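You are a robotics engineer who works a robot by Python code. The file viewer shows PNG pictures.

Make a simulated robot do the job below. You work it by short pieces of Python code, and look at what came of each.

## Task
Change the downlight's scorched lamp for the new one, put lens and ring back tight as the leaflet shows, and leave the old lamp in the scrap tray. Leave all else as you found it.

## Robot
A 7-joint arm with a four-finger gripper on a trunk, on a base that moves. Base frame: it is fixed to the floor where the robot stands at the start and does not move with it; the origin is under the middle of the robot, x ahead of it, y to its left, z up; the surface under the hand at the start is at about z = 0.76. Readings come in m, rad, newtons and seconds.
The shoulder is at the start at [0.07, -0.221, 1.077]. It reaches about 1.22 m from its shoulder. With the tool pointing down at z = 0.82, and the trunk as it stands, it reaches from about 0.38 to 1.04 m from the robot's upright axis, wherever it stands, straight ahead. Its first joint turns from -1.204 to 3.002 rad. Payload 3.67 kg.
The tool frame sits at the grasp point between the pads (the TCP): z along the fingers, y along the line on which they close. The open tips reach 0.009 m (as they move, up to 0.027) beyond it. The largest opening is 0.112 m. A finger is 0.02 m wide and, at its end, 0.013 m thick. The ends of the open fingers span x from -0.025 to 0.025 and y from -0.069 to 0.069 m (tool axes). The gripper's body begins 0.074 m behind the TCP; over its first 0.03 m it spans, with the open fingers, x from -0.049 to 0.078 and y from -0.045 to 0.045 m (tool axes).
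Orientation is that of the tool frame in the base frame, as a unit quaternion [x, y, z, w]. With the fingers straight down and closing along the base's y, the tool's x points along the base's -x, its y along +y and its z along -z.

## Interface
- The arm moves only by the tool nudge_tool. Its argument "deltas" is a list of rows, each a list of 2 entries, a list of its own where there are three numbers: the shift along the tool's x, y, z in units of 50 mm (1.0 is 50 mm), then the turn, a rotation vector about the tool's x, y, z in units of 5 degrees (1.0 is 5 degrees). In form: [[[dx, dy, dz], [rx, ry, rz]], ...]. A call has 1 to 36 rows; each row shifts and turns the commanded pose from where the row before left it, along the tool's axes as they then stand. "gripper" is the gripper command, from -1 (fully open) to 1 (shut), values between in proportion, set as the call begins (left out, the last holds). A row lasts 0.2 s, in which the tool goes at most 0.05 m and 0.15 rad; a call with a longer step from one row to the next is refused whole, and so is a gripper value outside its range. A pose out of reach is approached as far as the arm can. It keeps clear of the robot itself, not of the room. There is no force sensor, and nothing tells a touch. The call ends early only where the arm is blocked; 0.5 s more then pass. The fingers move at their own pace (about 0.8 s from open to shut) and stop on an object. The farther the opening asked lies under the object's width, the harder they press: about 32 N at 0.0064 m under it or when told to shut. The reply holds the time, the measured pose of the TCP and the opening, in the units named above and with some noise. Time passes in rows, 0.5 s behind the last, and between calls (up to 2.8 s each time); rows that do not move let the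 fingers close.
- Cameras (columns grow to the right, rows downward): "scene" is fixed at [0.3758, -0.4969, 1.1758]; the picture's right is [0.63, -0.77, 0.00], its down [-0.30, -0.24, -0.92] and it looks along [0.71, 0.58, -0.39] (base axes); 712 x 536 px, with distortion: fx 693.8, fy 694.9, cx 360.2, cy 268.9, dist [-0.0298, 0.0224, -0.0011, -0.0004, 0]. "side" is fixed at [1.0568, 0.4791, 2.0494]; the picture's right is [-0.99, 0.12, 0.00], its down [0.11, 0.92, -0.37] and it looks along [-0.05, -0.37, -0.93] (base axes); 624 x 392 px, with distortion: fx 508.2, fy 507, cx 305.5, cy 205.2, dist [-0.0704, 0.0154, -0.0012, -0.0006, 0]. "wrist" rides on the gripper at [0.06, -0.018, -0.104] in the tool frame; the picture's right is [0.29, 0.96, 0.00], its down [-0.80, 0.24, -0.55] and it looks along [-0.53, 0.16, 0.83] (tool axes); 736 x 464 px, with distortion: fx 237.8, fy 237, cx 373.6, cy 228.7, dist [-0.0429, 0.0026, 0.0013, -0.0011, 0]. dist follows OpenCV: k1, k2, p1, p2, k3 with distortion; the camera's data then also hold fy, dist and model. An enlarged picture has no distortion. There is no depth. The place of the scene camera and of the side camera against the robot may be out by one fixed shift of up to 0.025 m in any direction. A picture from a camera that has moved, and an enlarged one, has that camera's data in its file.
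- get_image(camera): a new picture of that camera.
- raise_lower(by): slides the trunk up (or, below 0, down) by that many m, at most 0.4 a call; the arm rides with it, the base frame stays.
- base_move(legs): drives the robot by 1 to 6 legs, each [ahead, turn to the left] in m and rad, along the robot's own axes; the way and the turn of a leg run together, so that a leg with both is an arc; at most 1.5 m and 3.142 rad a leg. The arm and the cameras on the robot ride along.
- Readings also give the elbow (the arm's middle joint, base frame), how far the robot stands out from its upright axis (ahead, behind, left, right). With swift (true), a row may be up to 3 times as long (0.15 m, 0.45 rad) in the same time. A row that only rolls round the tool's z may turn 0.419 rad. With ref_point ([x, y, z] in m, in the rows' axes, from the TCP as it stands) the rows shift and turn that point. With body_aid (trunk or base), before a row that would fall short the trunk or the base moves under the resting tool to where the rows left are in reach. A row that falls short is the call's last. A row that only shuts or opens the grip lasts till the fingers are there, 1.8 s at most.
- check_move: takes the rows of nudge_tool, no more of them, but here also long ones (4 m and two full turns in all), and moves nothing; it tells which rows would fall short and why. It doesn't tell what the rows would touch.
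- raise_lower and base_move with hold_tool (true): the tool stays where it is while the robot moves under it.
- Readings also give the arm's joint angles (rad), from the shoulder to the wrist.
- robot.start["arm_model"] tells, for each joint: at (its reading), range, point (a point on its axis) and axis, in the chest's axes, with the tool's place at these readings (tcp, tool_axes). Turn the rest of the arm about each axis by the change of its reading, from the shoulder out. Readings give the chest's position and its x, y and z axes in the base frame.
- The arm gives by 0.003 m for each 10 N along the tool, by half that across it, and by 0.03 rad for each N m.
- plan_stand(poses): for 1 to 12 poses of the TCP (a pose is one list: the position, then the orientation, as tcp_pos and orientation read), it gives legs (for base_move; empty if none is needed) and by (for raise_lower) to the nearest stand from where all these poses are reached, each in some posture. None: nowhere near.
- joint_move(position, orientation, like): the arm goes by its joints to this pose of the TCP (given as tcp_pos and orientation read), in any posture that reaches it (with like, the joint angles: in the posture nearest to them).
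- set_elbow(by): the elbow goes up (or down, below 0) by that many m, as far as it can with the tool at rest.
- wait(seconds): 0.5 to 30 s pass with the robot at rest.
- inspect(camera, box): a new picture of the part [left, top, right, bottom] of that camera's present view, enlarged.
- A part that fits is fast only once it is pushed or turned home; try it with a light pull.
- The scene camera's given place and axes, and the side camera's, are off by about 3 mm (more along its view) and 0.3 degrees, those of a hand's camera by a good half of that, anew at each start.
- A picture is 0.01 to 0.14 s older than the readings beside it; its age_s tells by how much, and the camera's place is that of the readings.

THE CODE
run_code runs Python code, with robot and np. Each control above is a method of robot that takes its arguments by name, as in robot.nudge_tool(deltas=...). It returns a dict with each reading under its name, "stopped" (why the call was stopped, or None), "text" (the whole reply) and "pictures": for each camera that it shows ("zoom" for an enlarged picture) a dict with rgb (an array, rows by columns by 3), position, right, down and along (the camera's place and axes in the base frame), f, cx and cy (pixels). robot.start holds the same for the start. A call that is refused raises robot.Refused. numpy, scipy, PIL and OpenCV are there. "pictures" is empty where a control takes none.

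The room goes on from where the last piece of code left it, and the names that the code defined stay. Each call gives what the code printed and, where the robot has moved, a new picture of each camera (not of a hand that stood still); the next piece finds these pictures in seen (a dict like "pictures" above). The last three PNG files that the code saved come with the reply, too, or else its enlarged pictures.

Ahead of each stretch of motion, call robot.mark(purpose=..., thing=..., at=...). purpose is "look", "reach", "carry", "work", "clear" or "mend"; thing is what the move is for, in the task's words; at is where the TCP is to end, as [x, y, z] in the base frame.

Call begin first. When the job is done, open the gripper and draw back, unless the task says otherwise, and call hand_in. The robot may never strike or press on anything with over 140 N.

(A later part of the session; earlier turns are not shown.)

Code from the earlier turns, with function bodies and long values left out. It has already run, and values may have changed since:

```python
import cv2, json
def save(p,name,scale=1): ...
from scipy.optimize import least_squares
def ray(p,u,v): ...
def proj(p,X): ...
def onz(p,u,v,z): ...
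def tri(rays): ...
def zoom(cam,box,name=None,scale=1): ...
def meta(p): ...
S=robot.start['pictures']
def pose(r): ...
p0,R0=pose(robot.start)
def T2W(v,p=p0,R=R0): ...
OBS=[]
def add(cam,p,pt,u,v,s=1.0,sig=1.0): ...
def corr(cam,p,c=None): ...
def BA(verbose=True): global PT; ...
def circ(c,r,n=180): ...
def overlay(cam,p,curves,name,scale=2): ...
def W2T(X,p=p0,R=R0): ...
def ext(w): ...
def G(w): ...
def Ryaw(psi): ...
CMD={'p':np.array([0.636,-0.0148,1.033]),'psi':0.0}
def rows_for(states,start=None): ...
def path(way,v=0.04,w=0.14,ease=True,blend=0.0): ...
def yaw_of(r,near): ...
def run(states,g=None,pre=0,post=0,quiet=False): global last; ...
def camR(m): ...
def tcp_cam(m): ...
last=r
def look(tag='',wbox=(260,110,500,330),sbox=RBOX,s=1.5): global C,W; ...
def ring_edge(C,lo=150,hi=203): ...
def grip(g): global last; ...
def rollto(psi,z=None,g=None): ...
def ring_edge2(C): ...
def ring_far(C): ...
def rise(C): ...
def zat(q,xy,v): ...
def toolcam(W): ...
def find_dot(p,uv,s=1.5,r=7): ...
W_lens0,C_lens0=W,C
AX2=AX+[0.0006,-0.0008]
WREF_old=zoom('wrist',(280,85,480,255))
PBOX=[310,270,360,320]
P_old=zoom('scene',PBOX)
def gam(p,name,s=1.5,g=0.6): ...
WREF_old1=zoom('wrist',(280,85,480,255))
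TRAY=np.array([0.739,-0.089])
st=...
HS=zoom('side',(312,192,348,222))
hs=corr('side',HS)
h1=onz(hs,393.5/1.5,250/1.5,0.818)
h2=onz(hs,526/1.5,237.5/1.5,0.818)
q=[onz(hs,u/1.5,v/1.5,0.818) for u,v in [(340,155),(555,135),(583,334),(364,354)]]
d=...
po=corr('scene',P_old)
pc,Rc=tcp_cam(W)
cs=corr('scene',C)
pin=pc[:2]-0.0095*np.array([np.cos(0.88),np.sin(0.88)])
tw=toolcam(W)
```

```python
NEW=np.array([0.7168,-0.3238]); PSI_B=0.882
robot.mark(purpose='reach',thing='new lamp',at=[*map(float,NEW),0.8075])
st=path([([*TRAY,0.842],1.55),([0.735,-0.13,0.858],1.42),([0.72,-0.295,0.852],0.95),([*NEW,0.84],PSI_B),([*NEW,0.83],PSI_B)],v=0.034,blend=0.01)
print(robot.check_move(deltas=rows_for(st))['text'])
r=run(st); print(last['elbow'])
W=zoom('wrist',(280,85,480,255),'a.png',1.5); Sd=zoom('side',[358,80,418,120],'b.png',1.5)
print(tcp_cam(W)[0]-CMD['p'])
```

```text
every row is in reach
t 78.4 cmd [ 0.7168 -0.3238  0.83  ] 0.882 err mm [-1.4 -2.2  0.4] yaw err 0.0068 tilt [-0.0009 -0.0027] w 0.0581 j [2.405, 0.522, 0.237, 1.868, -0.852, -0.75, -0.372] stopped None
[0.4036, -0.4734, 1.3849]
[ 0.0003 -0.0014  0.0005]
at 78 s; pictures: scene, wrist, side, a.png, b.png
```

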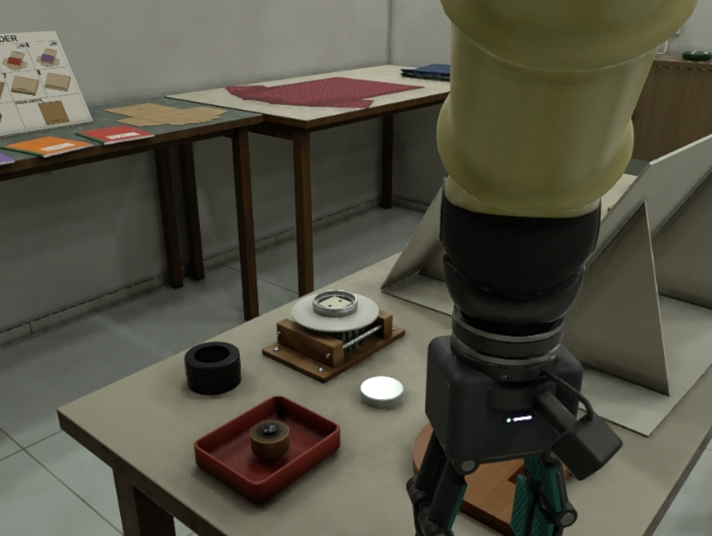

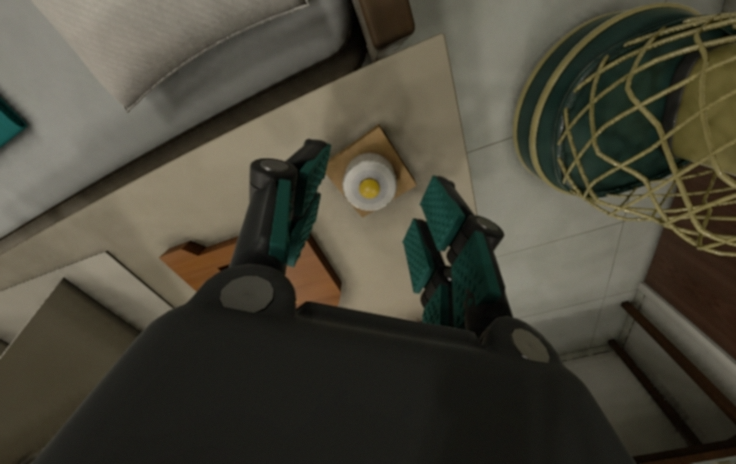

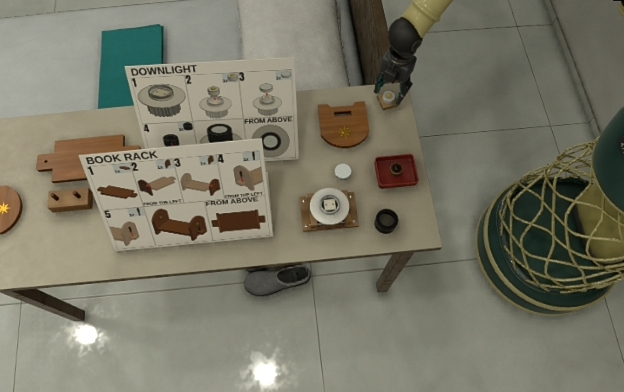

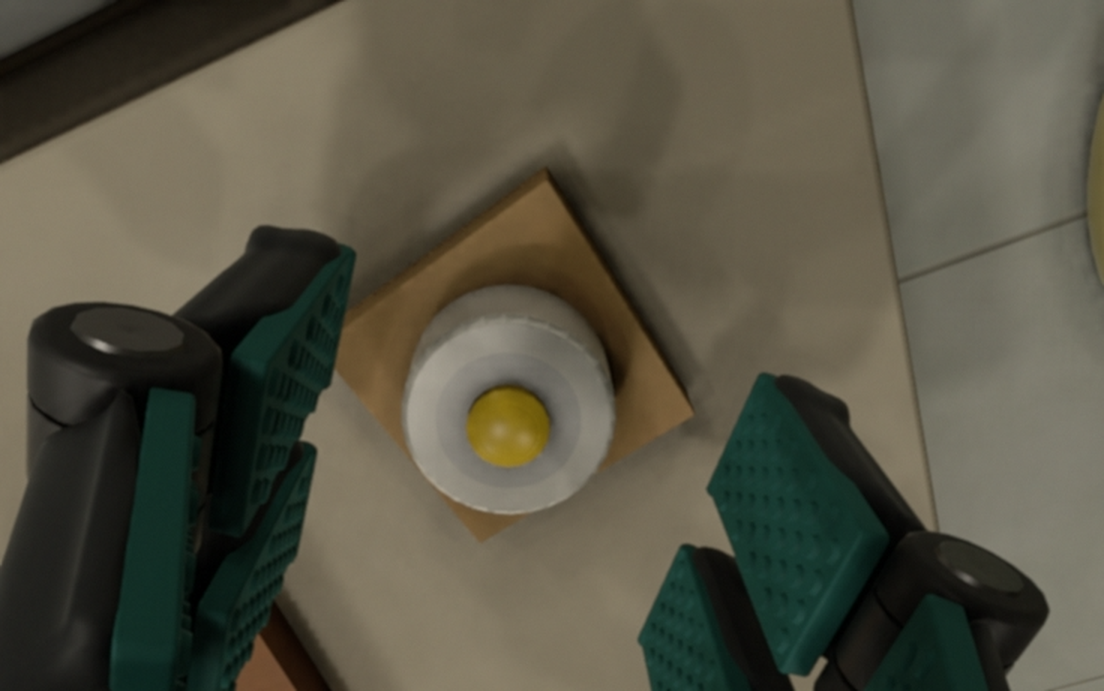

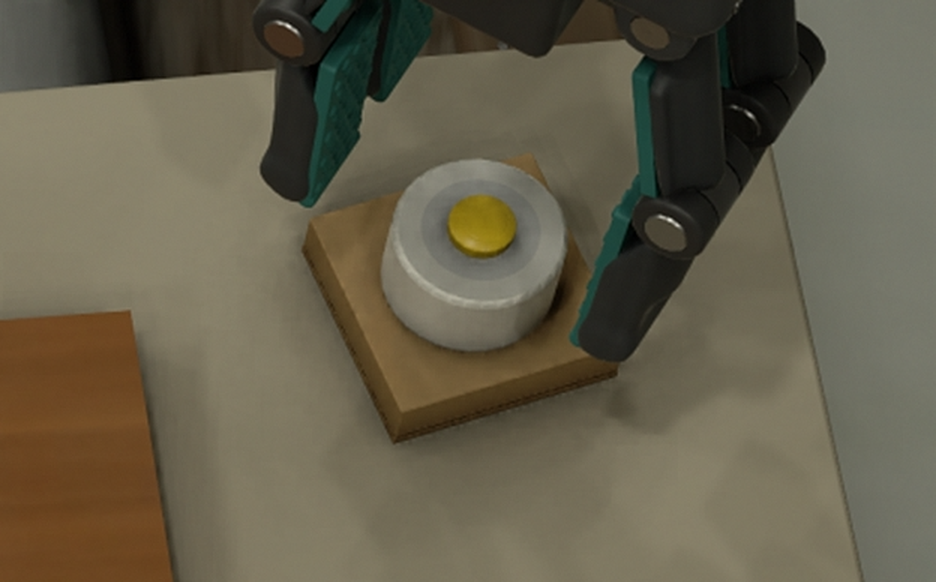

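```python
W_new=W
OBS0=list(OBS); OBS2=[]
pcs,Rcs=tcp_cam(S['wrist'])
for o in OBS0:
    cam,m,pt,u,v,s=o
    if not isinstance(pt,str):
        pt=T2W(W2T(pt),pcs,Rcs) if cam=='wrist' else T2W(W2T(pt),(pcs+p0)/2,Rcs)
        s=s*(1 if cam=='wrist' else 2.5)
    elif cam=='wrist': s=s*2.5
    OBS2.append((cam,m,pt,u,v,s))
OBS[:]=OBS2
pl,Rl=tcp_cam(W_lens0)
add('wrist',W_lens0,T2W(np.array([0,0,0.0168]),pl,Rl),524.07,295.6,1.5,0.7)
add('wrist',W_lens0,T2W(np.array([0,0,0.0018]),pl,Rl),520.3,339.6,1.5,0.7)
BA(); 
def fit_circle(q,img,c0,R,arcs=None,pol=0,fitz=False,fitR=False,sr=5):
    g=cv2.GaussianBlur(np.asarray(img['rgb'],np.float32).mean(2),(0,0),0.8)
    from scipy.ndimage import map_coordinates
    t=np.linspace(0,2*np.pi,120,endpoint=False); x=np.r_[np.array(c0,float),R]
    for it in range(4):
        P=proj(q,x[:3]+x[3]*np.c_[np.cos(t),np.sin(t),0*t]); Cc=P.mean(0)
        T=np.roll(P,-1,0)-np.roll(P,1,0); N=np.c_[T[:,1],-T[:,0]]; N/=np.linalg.norm(N,axis=1)[:,None]; N*=np.sign(((P-Cc)*N).sum(1))[:,None]
        ang=np.degrees(np.arctan2(*(P-Cc).T[::-1]))%360
        k=np.ones(len(t),bool) if arcs is None else np.any([(ang-a)%360<=(b-a)%360 for a,b in arcs],0)
        s=np.arange(-sr,sr+.01,0.2); E=[]
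        for p,n in zip(P[k],N[k]):
            pr=map_coordinates(g,[p[1]+s*n[1],p[0]+s*n[0]],order=3); d=np.gradient(pr); d=abs(d) if pol==0 else d*pol
            E.append(p+n*s[np.argmax(d)])
        E=np.array(E); free=[0,1]+([2] if fitz else [])+([3] if fitR else [])
        def res(y):
            z=x.copy(); z[free]=y; Q=proj(q,z[:3]+z[3]*np.c_[np.cos(t[k]),np.sin(t[k]),0*t[k]]); return ((Q-E)*N[k]).sum(1)
        so=least_squares(res,x[free],loss='soft_l1',f_scale=0.4,x_scale=1e-3); x[free]=so.x; sr=max(2,sr*0.6)
    return x,float(np.median(abs(so.fun)))
tw=toolcam(W_new)
bl=[onz(tw,u/1.5,v/1.5,0.0585) for u,v in [(547,178),(694,414),(482,541)]]; print(bl,(bl[0]+bl[2])/2,np.linalg.norm(bl[0]-bl[1]),np.linalg.norm(bl[1]-bl[2]))
c0=onz(tw,508.5/1.5,415.5/1.5,0.042); print(c0)
print('new',fit_circle(tw,W_new,c0,0.0177,arcs=[(330,210)],pol=-1,fitR=True))
to=toolcam(WREF_old1)
print('old held',fit_circle(to,WREF_old1,[0,0,0.019],0.0177,arcs=[(50,160)],pol=1))
gam(WREF_old1,'a.png',1.5)
```

```text
shift [ 0.0089  0.0101 -0.0048]
{'scene': array([ 0.0101,  0.0108, -0.0059,  0.0013,  0.0004, -0.0001]), 'side': array([ 0.0081,  0.0098, -0.0038,  0.0002,  0.0013,  0.003 ]), 'wrist': array([ 0.0015, -0.0003, -0.0009,  0.0016, -0.0044, -0.    ])}
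{'bA': array([ 0.6978, -0.3518,  0.7741]), 'bB': array([ 0.6875, -0.304 ,  0.7736]), 'bBlow': array([ 0.6873, -0.3038,  0.7625]), 'bC': array([ 0.7356, -0.2938,  0.7739]), 'bClow': array([ 0.7356, -0.2937,  0.7625]), 'bD': array([ 0.7463, -0.3422,  0.7731]), 'corner': array([0.6552, 0.1406, 0.7585]), 'dot': array([0.9406, 0.0054, 0.8469]), 'lampc': array([ 0.7168, -0.3236,  0.7916]), 'sA': array([ 0.8751, -0.0291,  0.7698]), 'sB': array([0.8767, 0.0429, 0.7695]), 'sC': array([1.0062, 0.0388, 0.767 ]), 'sD': array([ 1.005 , -0.0325,  0.7696])}
[ 0.1 -0.   0.4 -0.1 -0.6  0.   0.   0.1 -0.  -0.  -0.2 -0.   0.4  0.4
  0.3 -0.2 -0.4 -0.6  0.2  0.   0.   0.  -0.   0.2 -0.4  0.3 -0.2  0.1
 -0.4  0.2 -0.2  0.2  0.  -1.1  0.  -0.4  0.  -0.8 -0.1 -0.3  0.2 -1.2
 -0.1 -0.4  0.3 -0.4  0.1 -0.3 -0.4  0.1 -0.   0.1 -0.2 -0.  -0.   0.
 -0.  -0.  -0.   0.1 -0.2  0.  -0.   0.  -0.  -0.   0.  -0.1  0.2  0.
 -0.   0.1 -0.2  0.   0.  -0.   0.   0.  -1.1 -0.5  0.  -0.   0.   0.
  0.5 -0.4 -0.5 -0.7 -1.2  0.4 -1.1  2.2  1.6 -0.6]
[array([ 0.0344, -0.0051,  0.0585]), array([0.0033, 0.0333, 0.0585]), array([-0.0345,  0.0028,  0.0585])] [-0.0001 -0.0012  0.0585] 0.04942370947283115 0.04860650657544048
[ 0.     -0.0014  0.042 ]
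new (array([-0.0016, -0.001 ,  0.042 ,  0.0172]), 0.3841069362154021)
old held (array([ 0.0007, -0.0003,  0.019 ,  0.0177]), 0.028828293616316156)
at 78 s; pictures: a.png
```

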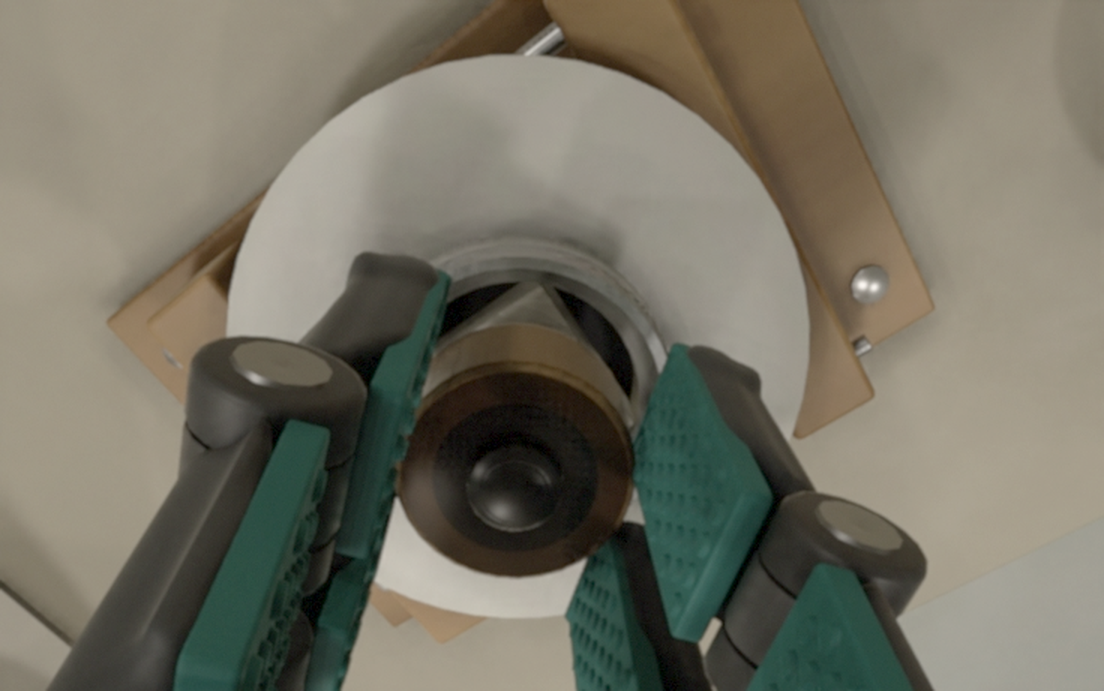

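```python
NEW2=NEW+[0.0010,-0.0002]
r=run(path([([*NEW2,0.8075],PSI_B)],v=0.008),g=G(0.05))
grip(1)
W=zoom('wrist',(280,85,480,255),'a.png',1.5); Sd=zoom('side',[358,80,418,120],'b.png',1.5); W_new0=W; last_new0=last
print(tcp_cam(W)[0]-CMD['p'],yaw_of(last,CMD['psi']))
```

```text
t 80.0 cmd [ 0.7178 -0.324   0.8075] 0.882 err mm [ 1.1 -0.6 -0.2] yaw err 0.0006 tilt [-0.0001 -0.0045] w 0.0499 j [2.368, 0.51, 0.229, 1.859, -0.859, -0.714, -0.36] stopped None
grip 1 t 81.1 w 0.0334 err [ 1.5 -0.7 -0.4] None
[ 0.0019 -0.0017 -0.0002] (np.float64(0.8825599507044197), array([-0.0011, -0.0071]))
at 81 s; pictures: scene, wrist, side, a.png, b.png
```

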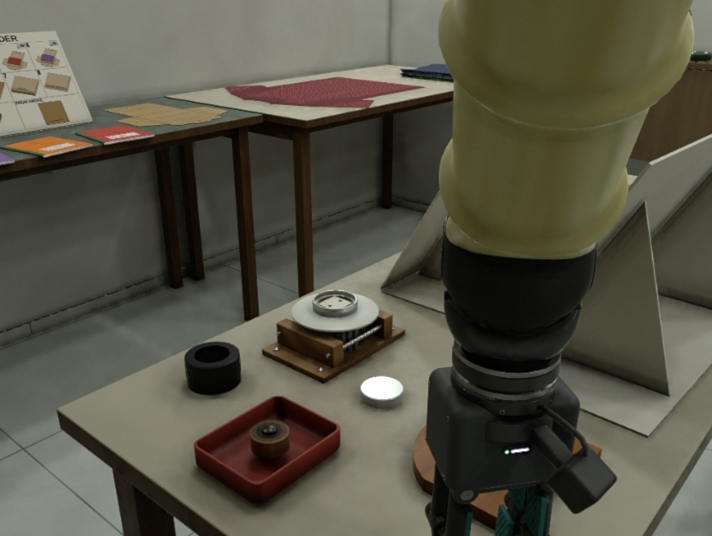

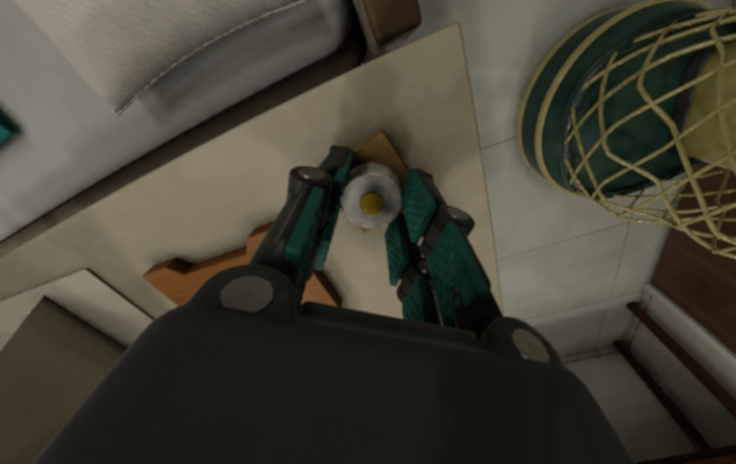

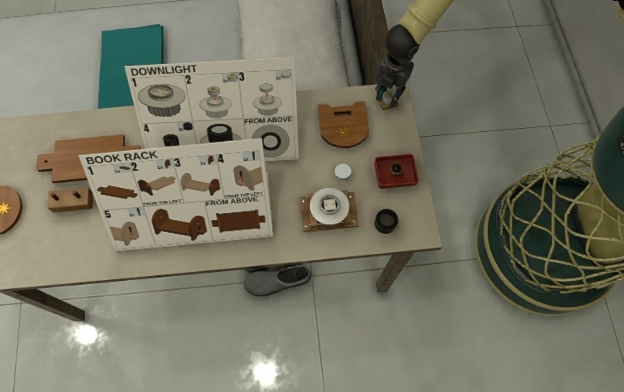

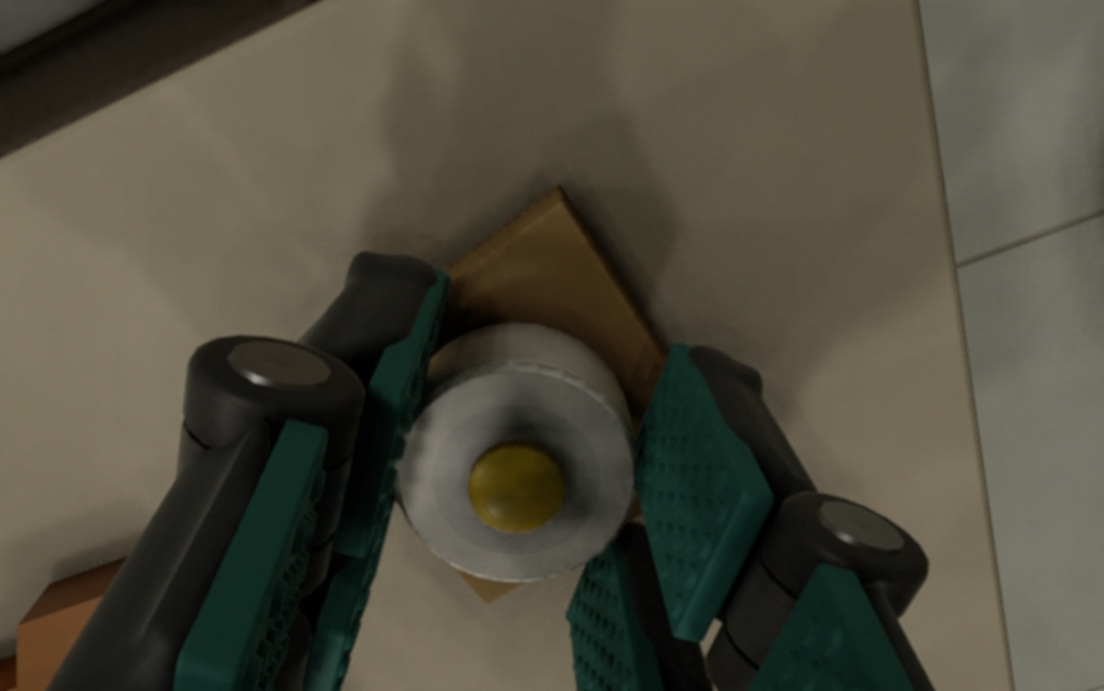

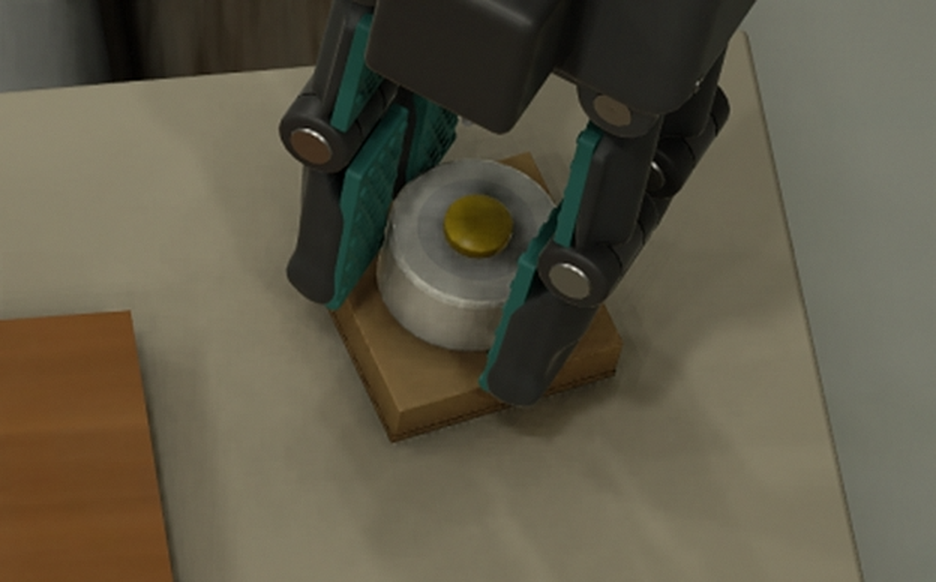

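```python
Sd_new0=Sd
robot.mark(purpose='carry',thing='new lamp to the socket',at=[*map(float,AX2),0.866])
r=run(path([([*NEW2,0.835],PSI_B)],v=0.006))
W=zoom('wrist',(280,85,480,255),'a.png',1.5); Sd=zoom('side',[358,80,418,120],'b.png',1.5); W_new1=W
print(tcp_cam(W)[0]-CMD['p'],yaw_of(last,CMD['psi']))
```

```text
t 83.1 cmd [ 0.7178 -0.324   0.835 ] 0.882 err mm [ 1.3  1.4 -0.6] yaw err 0.0006 tilt [-0.0011 -0.0071] w 0.0334 j [2.409, 0.52, 0.239, 1.862, -0.841, -0.757, -0.37] stopped None
[ 0.0003  0.     -0.0004] (np.float64(0.8825599507044197), array([-0.0011, -0.0071]))
at 83 s; pictures: scene, wrist, side, a.png, b.png
```

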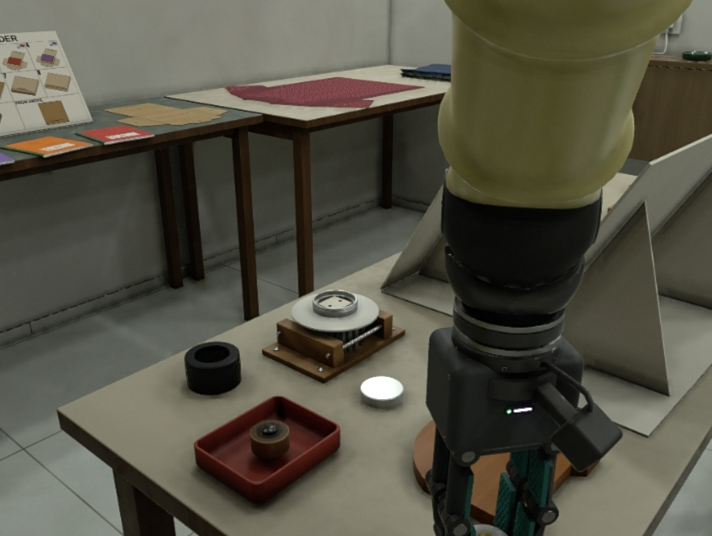

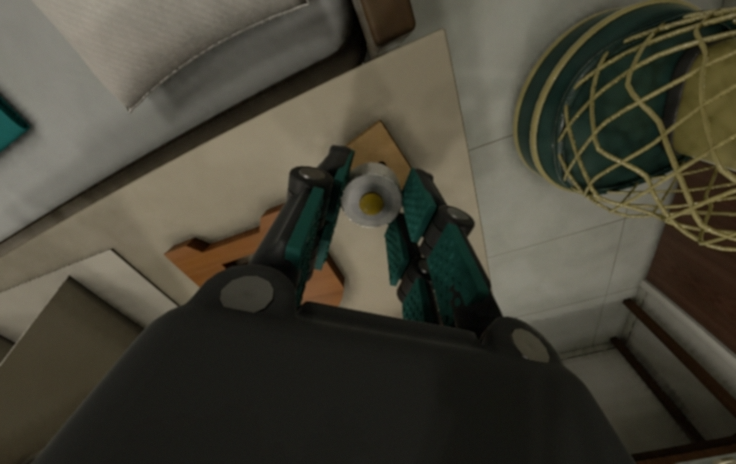

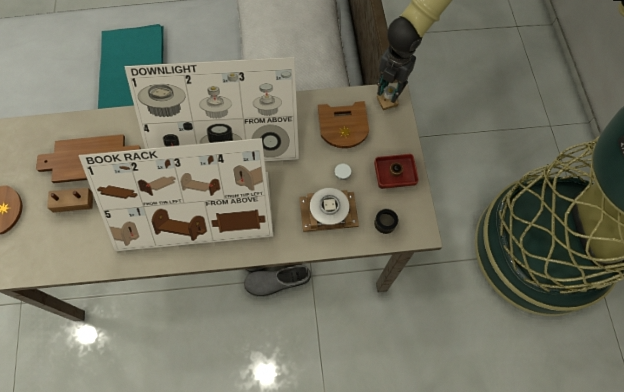

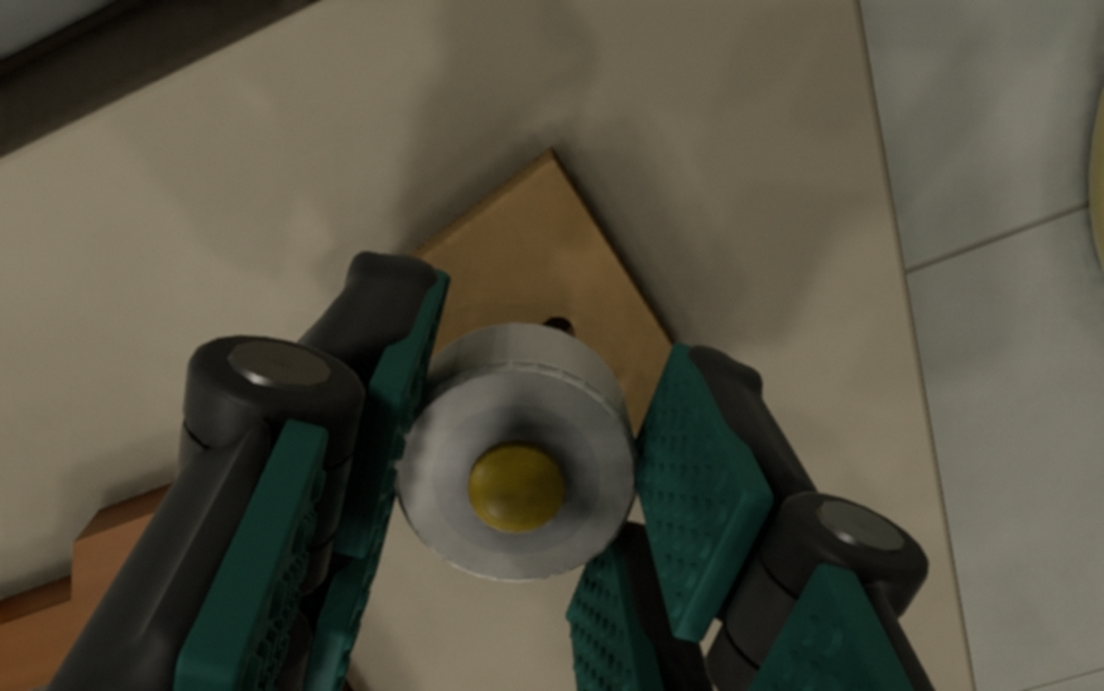

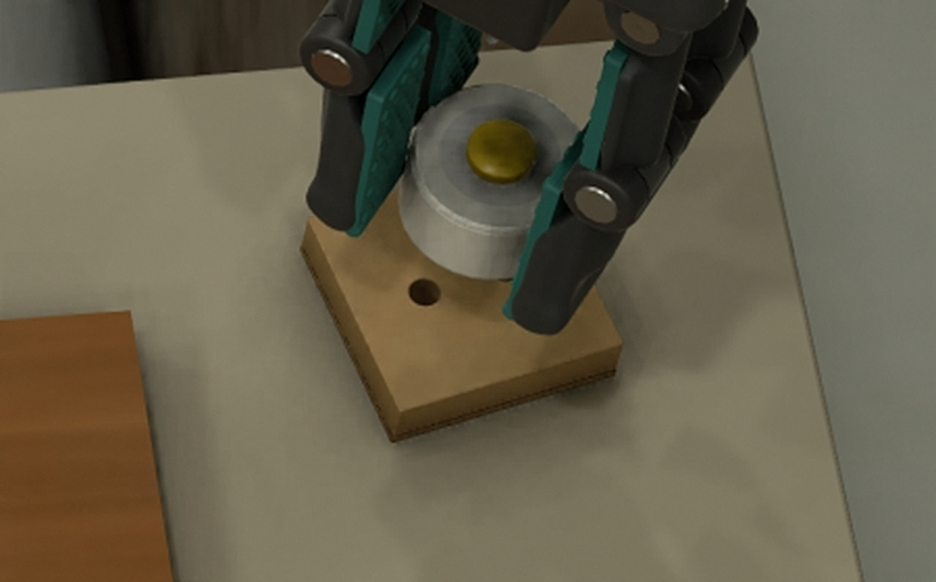

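```python
st=path([([0.728,-0.305,0.86],0.87),([0.905,-0.047,0.892],0.68),([*AX2,0.886],0.65),([*AX2,0.868],0.65)],v=0.034,blend=0.012)
st=st[:-1]+[(np.array([*AX2,0.8715]),0.65),(np.array([*AX2,0.868]),0.65)] if st[-2][0][2]>0.873 else st
for s in st[-5:]: print(s)
r=run(st)
P=zoom('scene',PBOX); gam(P,'a.png',2)
W=zoom('wrist',(280,85,480,255)); gam(W,'b.png',1.5)
print(tcp_cam(W)[0]-CMD['p'])
Sd=zoom('side',[358,80,418,120],'c.png',1.5)
```

```text
(array([ 0.9091, -0.0411,  0.8912]), np.float64(0.6766295654066218))
(array([ 0.927 , -0.0153,  0.8883]), np.float64(0.661656373537211))
(array([0.9401, 0.0036, 0.881 ]), np.float64(0.6507615120491385))
(array([0.941 , 0.0049, 0.8715]), 0.65)
(array([0.941 , 0.0049, 0.868 ]), 0.65)
t 86.7 cmd [0.941  0.0049 0.868 ] 0.65 err mm [-0.6  2.9  0.1] yaw err 0.0036 tilt [0. 0.] w 0.0334 j [2.04, -0.01, 0.527, 1.061, -0.524, -1.098, -0.131] stopped None
[ 0.0006  0.0012 -0.0012]
at 87 s; pictures: scene, wrist, side, a.png, b.png, c.png
```

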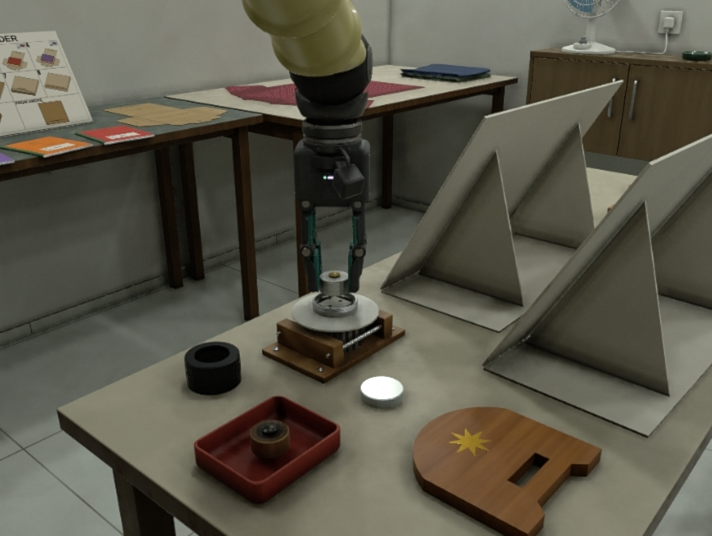

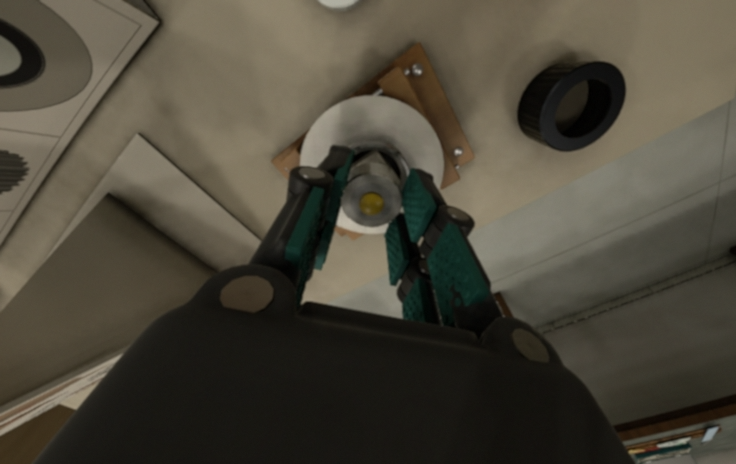

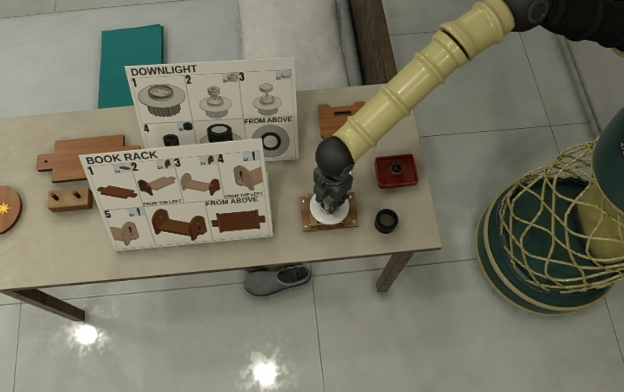

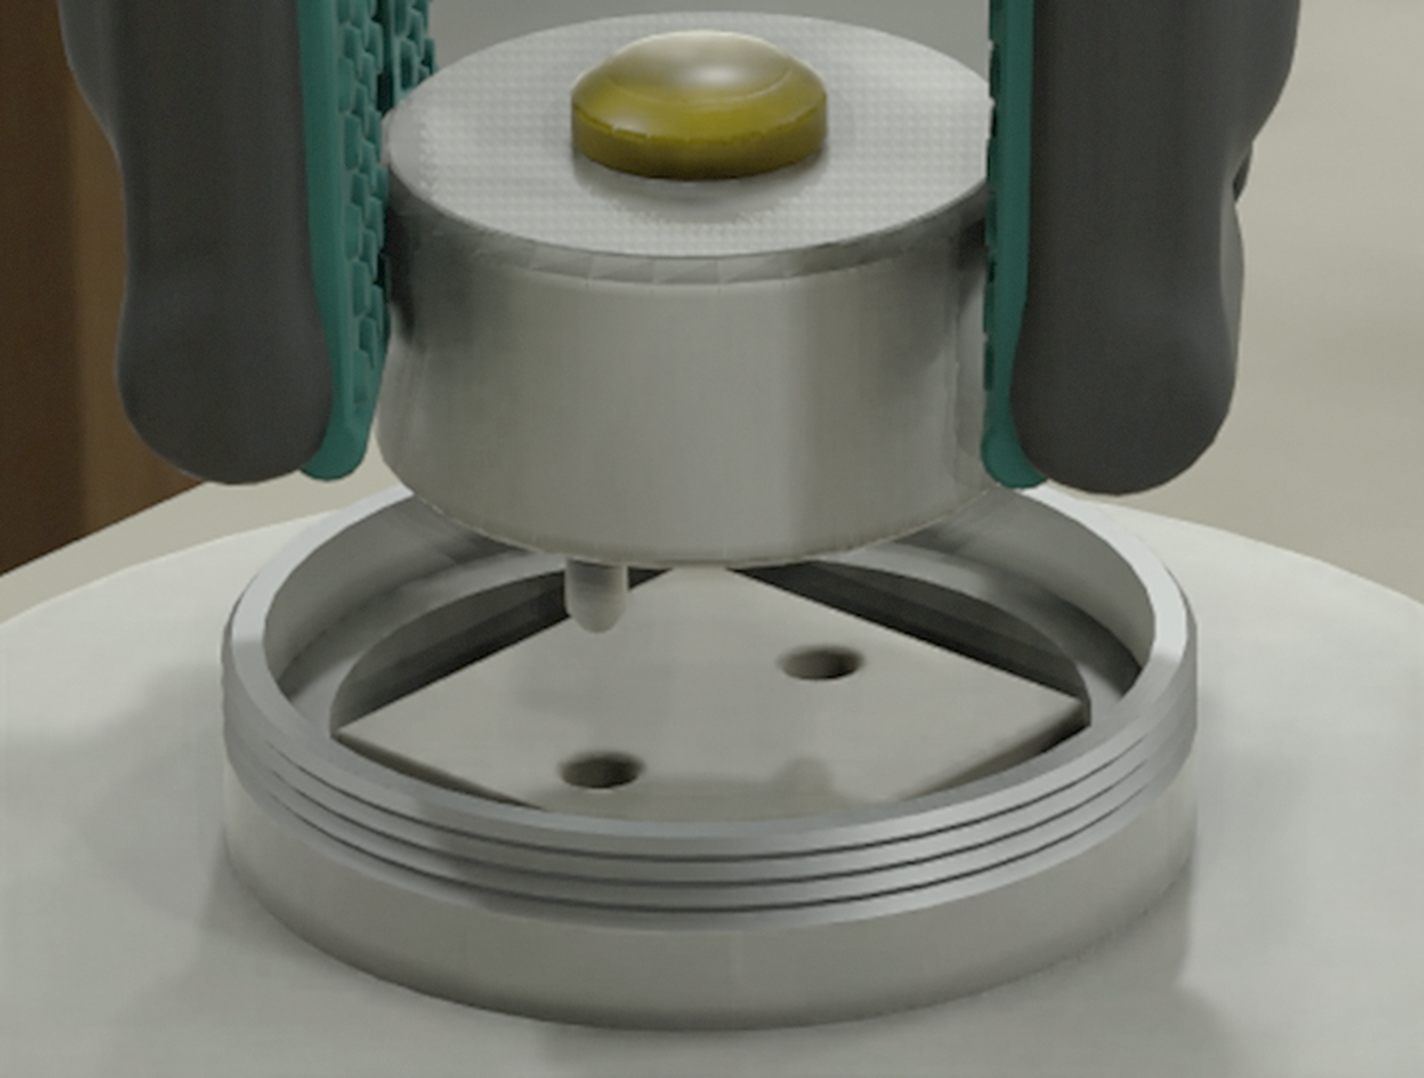

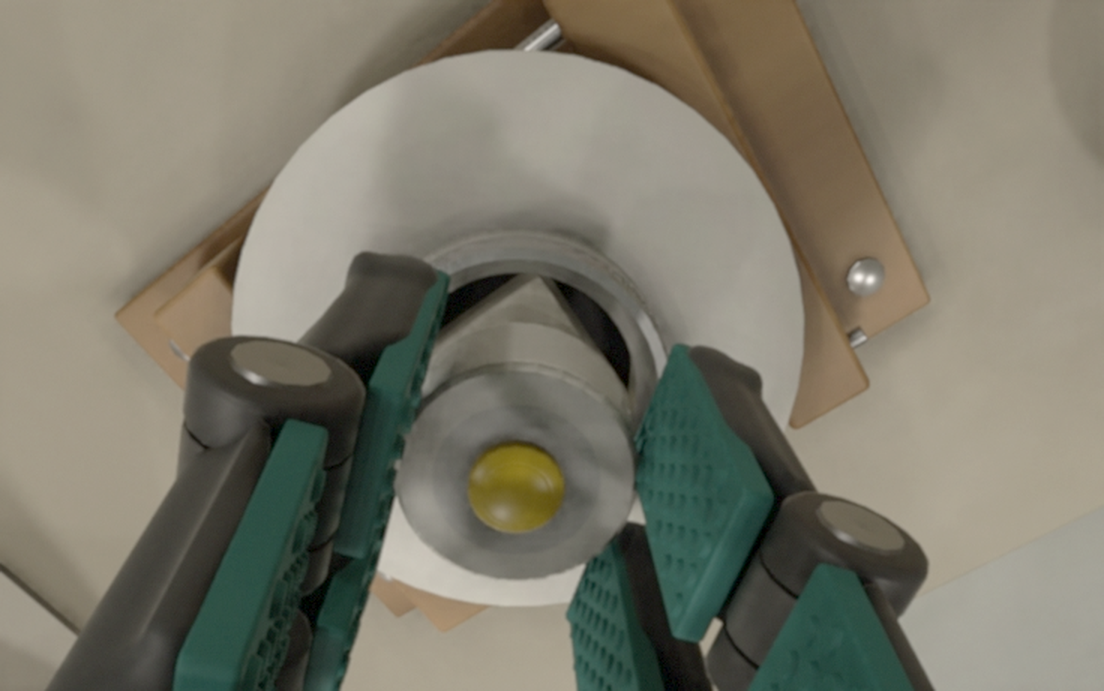

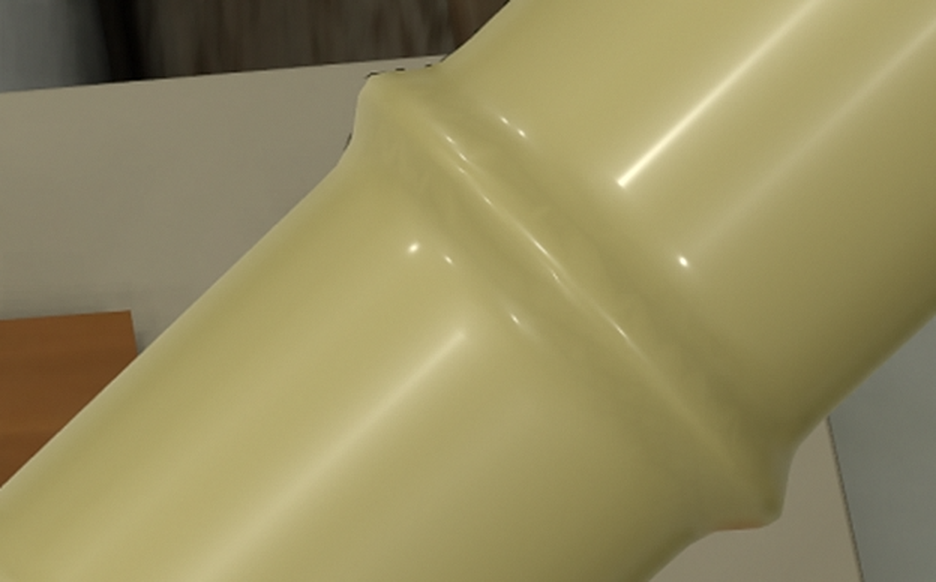

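```python
def flange(W,z0):
    tw=toolcam(W)
    x,e=fit_circle(tw,W,[0,0,z0],0.052,arcs=[(200,345),(75,112)],pol=-1,fitz=True,sr=8)
    return x,e
W_new2=W
for n,w,z0 in [('old seated',WREF_old,0.047),('old lifted',WREF_old1,0.058),('new',W,0.061)]:
    x,e=flange(w,z0); pc,Rc=tcp_cam(w)
    tl=Rc.inv().apply([0,0,-1])
    print(n,x*1e3,e,'down dir in tool',tl,'axis at z=0.036:',(x[:2]+(0.036-x[2])*tl[:2])*1e3)
for n,w in [('old seated',WREF_old),('old lifted',WREF_old1),('new',W),('new1',W_new1)]:
    tw=toolcam(w)
    print(n,'lamp top',fit_circle(tw,w,[0.0005,0,0.019],0.0177,arcs=[(55,140)],pol=1)[0]*1e3,'lamp bottom',fit_circle(tw,w,[0.0005,0,0.035],0.0177,arcs=[(235,320)],pol=0,sr=3)[0]*1e3)
```

```text
old seated [ 0.093  -0.2309 46.2682 52.    ] 0.21922243335244435 down dir in tool [ 0.0011 -0.003   1.    ] axis at z=0.036: [ 0.0815 -0.2003]
old lifted [ 0.0014  0.0808 57.2252 52.    ] 0.19538812214561818 down dir in tool [ 0.0003 -0.0027  1.    ] axis at z=0.036: [-0.0059  0.1385]
new [ 0.3206 -0.1199 61.1893 52.    ] 0.19250801357792008 down dir in tool [0.0012 0.0043 1.    ] axis at z=0.036: [ 0.2903 -0.2288]
old seated lamp top [ 0.7097 -0.2823 19.     17.7   ] lamp bottom [ 0.7146 -0.3603 35.     17.7   ]
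old lifted lamp top [ 0.7048 -0.2781 19.     17.7   ] lamp bottom [ 0.7928  0.2989 35.     17.7   ]
new lamp top [ 0.3248  0.0924 19.     17.7   ] lamp bottom [ 0.7694  0.2659 35.     17.7   ]
new1 lamp top [ 0.4613  0.3855 19.     17.7   ] lamp bottom [ 0.7886 -0.1224 35.     17.7   ]
at 87 s; pictures: none, as the robot has not moved
```

```python
AX3=AX2+[0.0,-0.0004]
robot.mark(purpose='work',thing='new lamp (push into the socket)',at=[*map(float,AX3),0.849])
r=run([(np.array([*AX3,z]),0.651) for z in (0.8655,0.863,0.861,0.8592,0.8575,0.856)])
P=zoom('scene',PBOX); gam(P,'a.png',2)
W=zoom('wrist',(280,85,480,255)); gam(W,'b.png',1.5)
print(tcp_cam(W)[0]-CMD['p'],flange(W,0.05))
```

```text
t 88.2 cmd [0.941  0.0045 0.856 ] 0.651 err mm [ 0.5 -1.2  3. ] yaw err 0.0026 tilt [-0.0006  0.0019] w 0.0334 j [2.032, -0.012, 0.52, 1.061, -0.525, -1.089, -0.131] stopped None
[ 0.0006 -0.0001  0.0027] (array([-0.0011,  0.0014,  0.0522,  0.052 ]), 0.18528482605842433)
at 88 s; pictures: scene, wrist, side, a.png, b.png
```

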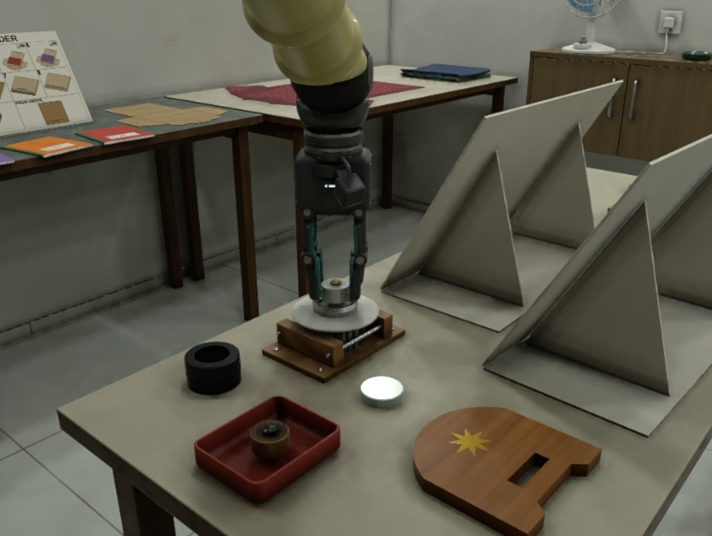

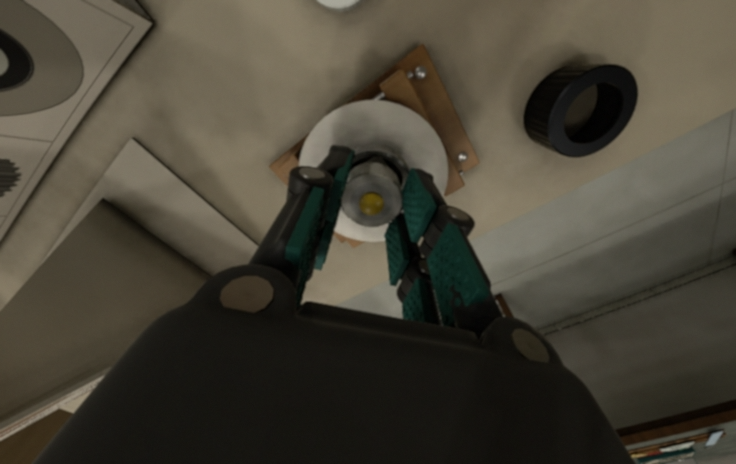

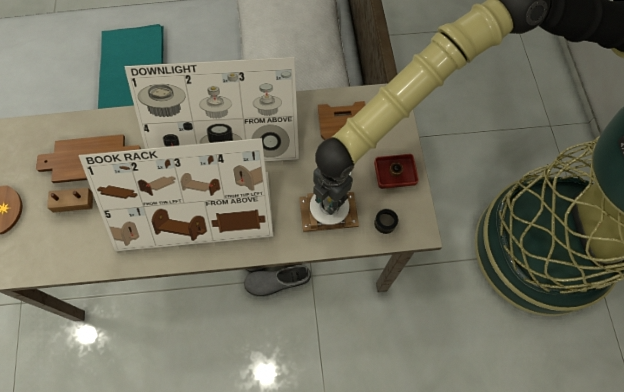

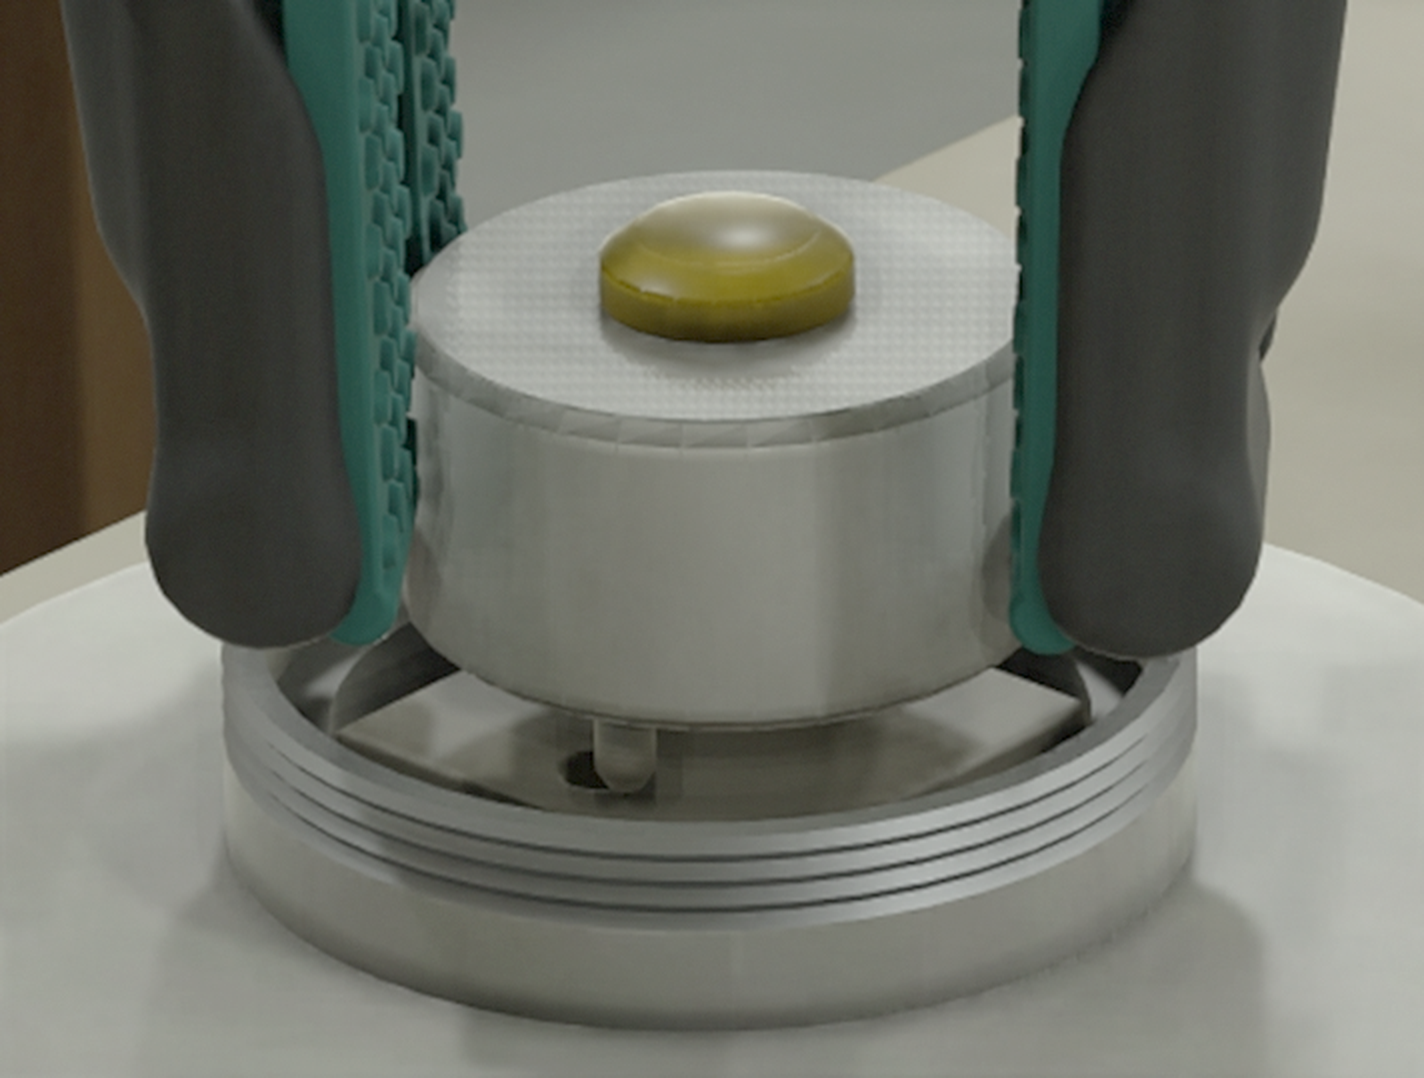

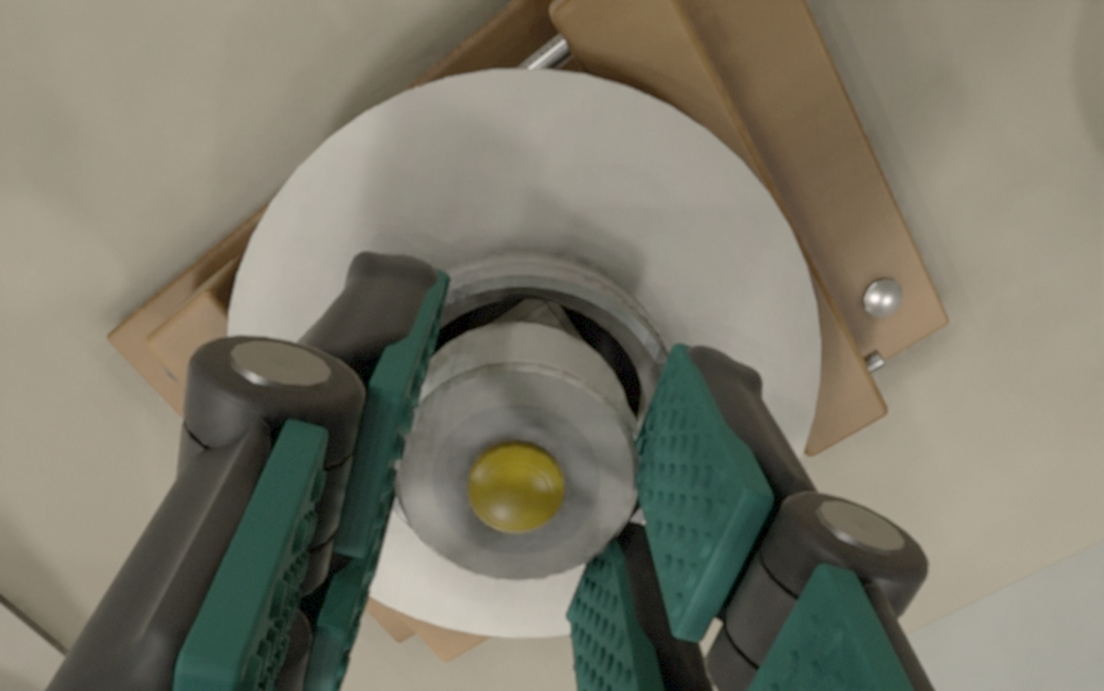

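```python
robot.mark(purpose='mend',thing='new lamp (pins onto the holes)',at=[float(AX3[0]),float(AX3[1]+0.0018),0.858])
AX4=AX3+[0.0001,0.0018]
r=run([(np.array([*AX3,0.8578]),0.651),(np.array([*(AX3+AX4)/2,0.858]),0.651),(np.array([*AX4,0.8578]),0.651)],post=1)
P=zoom('scene',PBOX); gam(P,'a.png',2)
W=zoom('wrist',(280,85,480,255)); gam(W,'b.png',1.5)
print(tcp_cam(W)[0]-CMD['p'],flange(W,0.05))
```

```text
t 89.1 cmd [0.9411 0.0063 0.8578] 0.651 err mm [-0.9  0.5 -0.9] yaw err 0.0026 tilt [-0.0044  0.0006] w 0.0334 j [2.032, -0.014, 0.52, 1.063, -0.525, -1.084, -0.129] stopped None
[ 0.0006  0.0002 -0.0006] (array([ 0.0007, -0.0007,  0.0509,  0.052 ]), 0.19454084872430327)
at 89 s; pictures: scene, wrist, side, a.png, b.png
```

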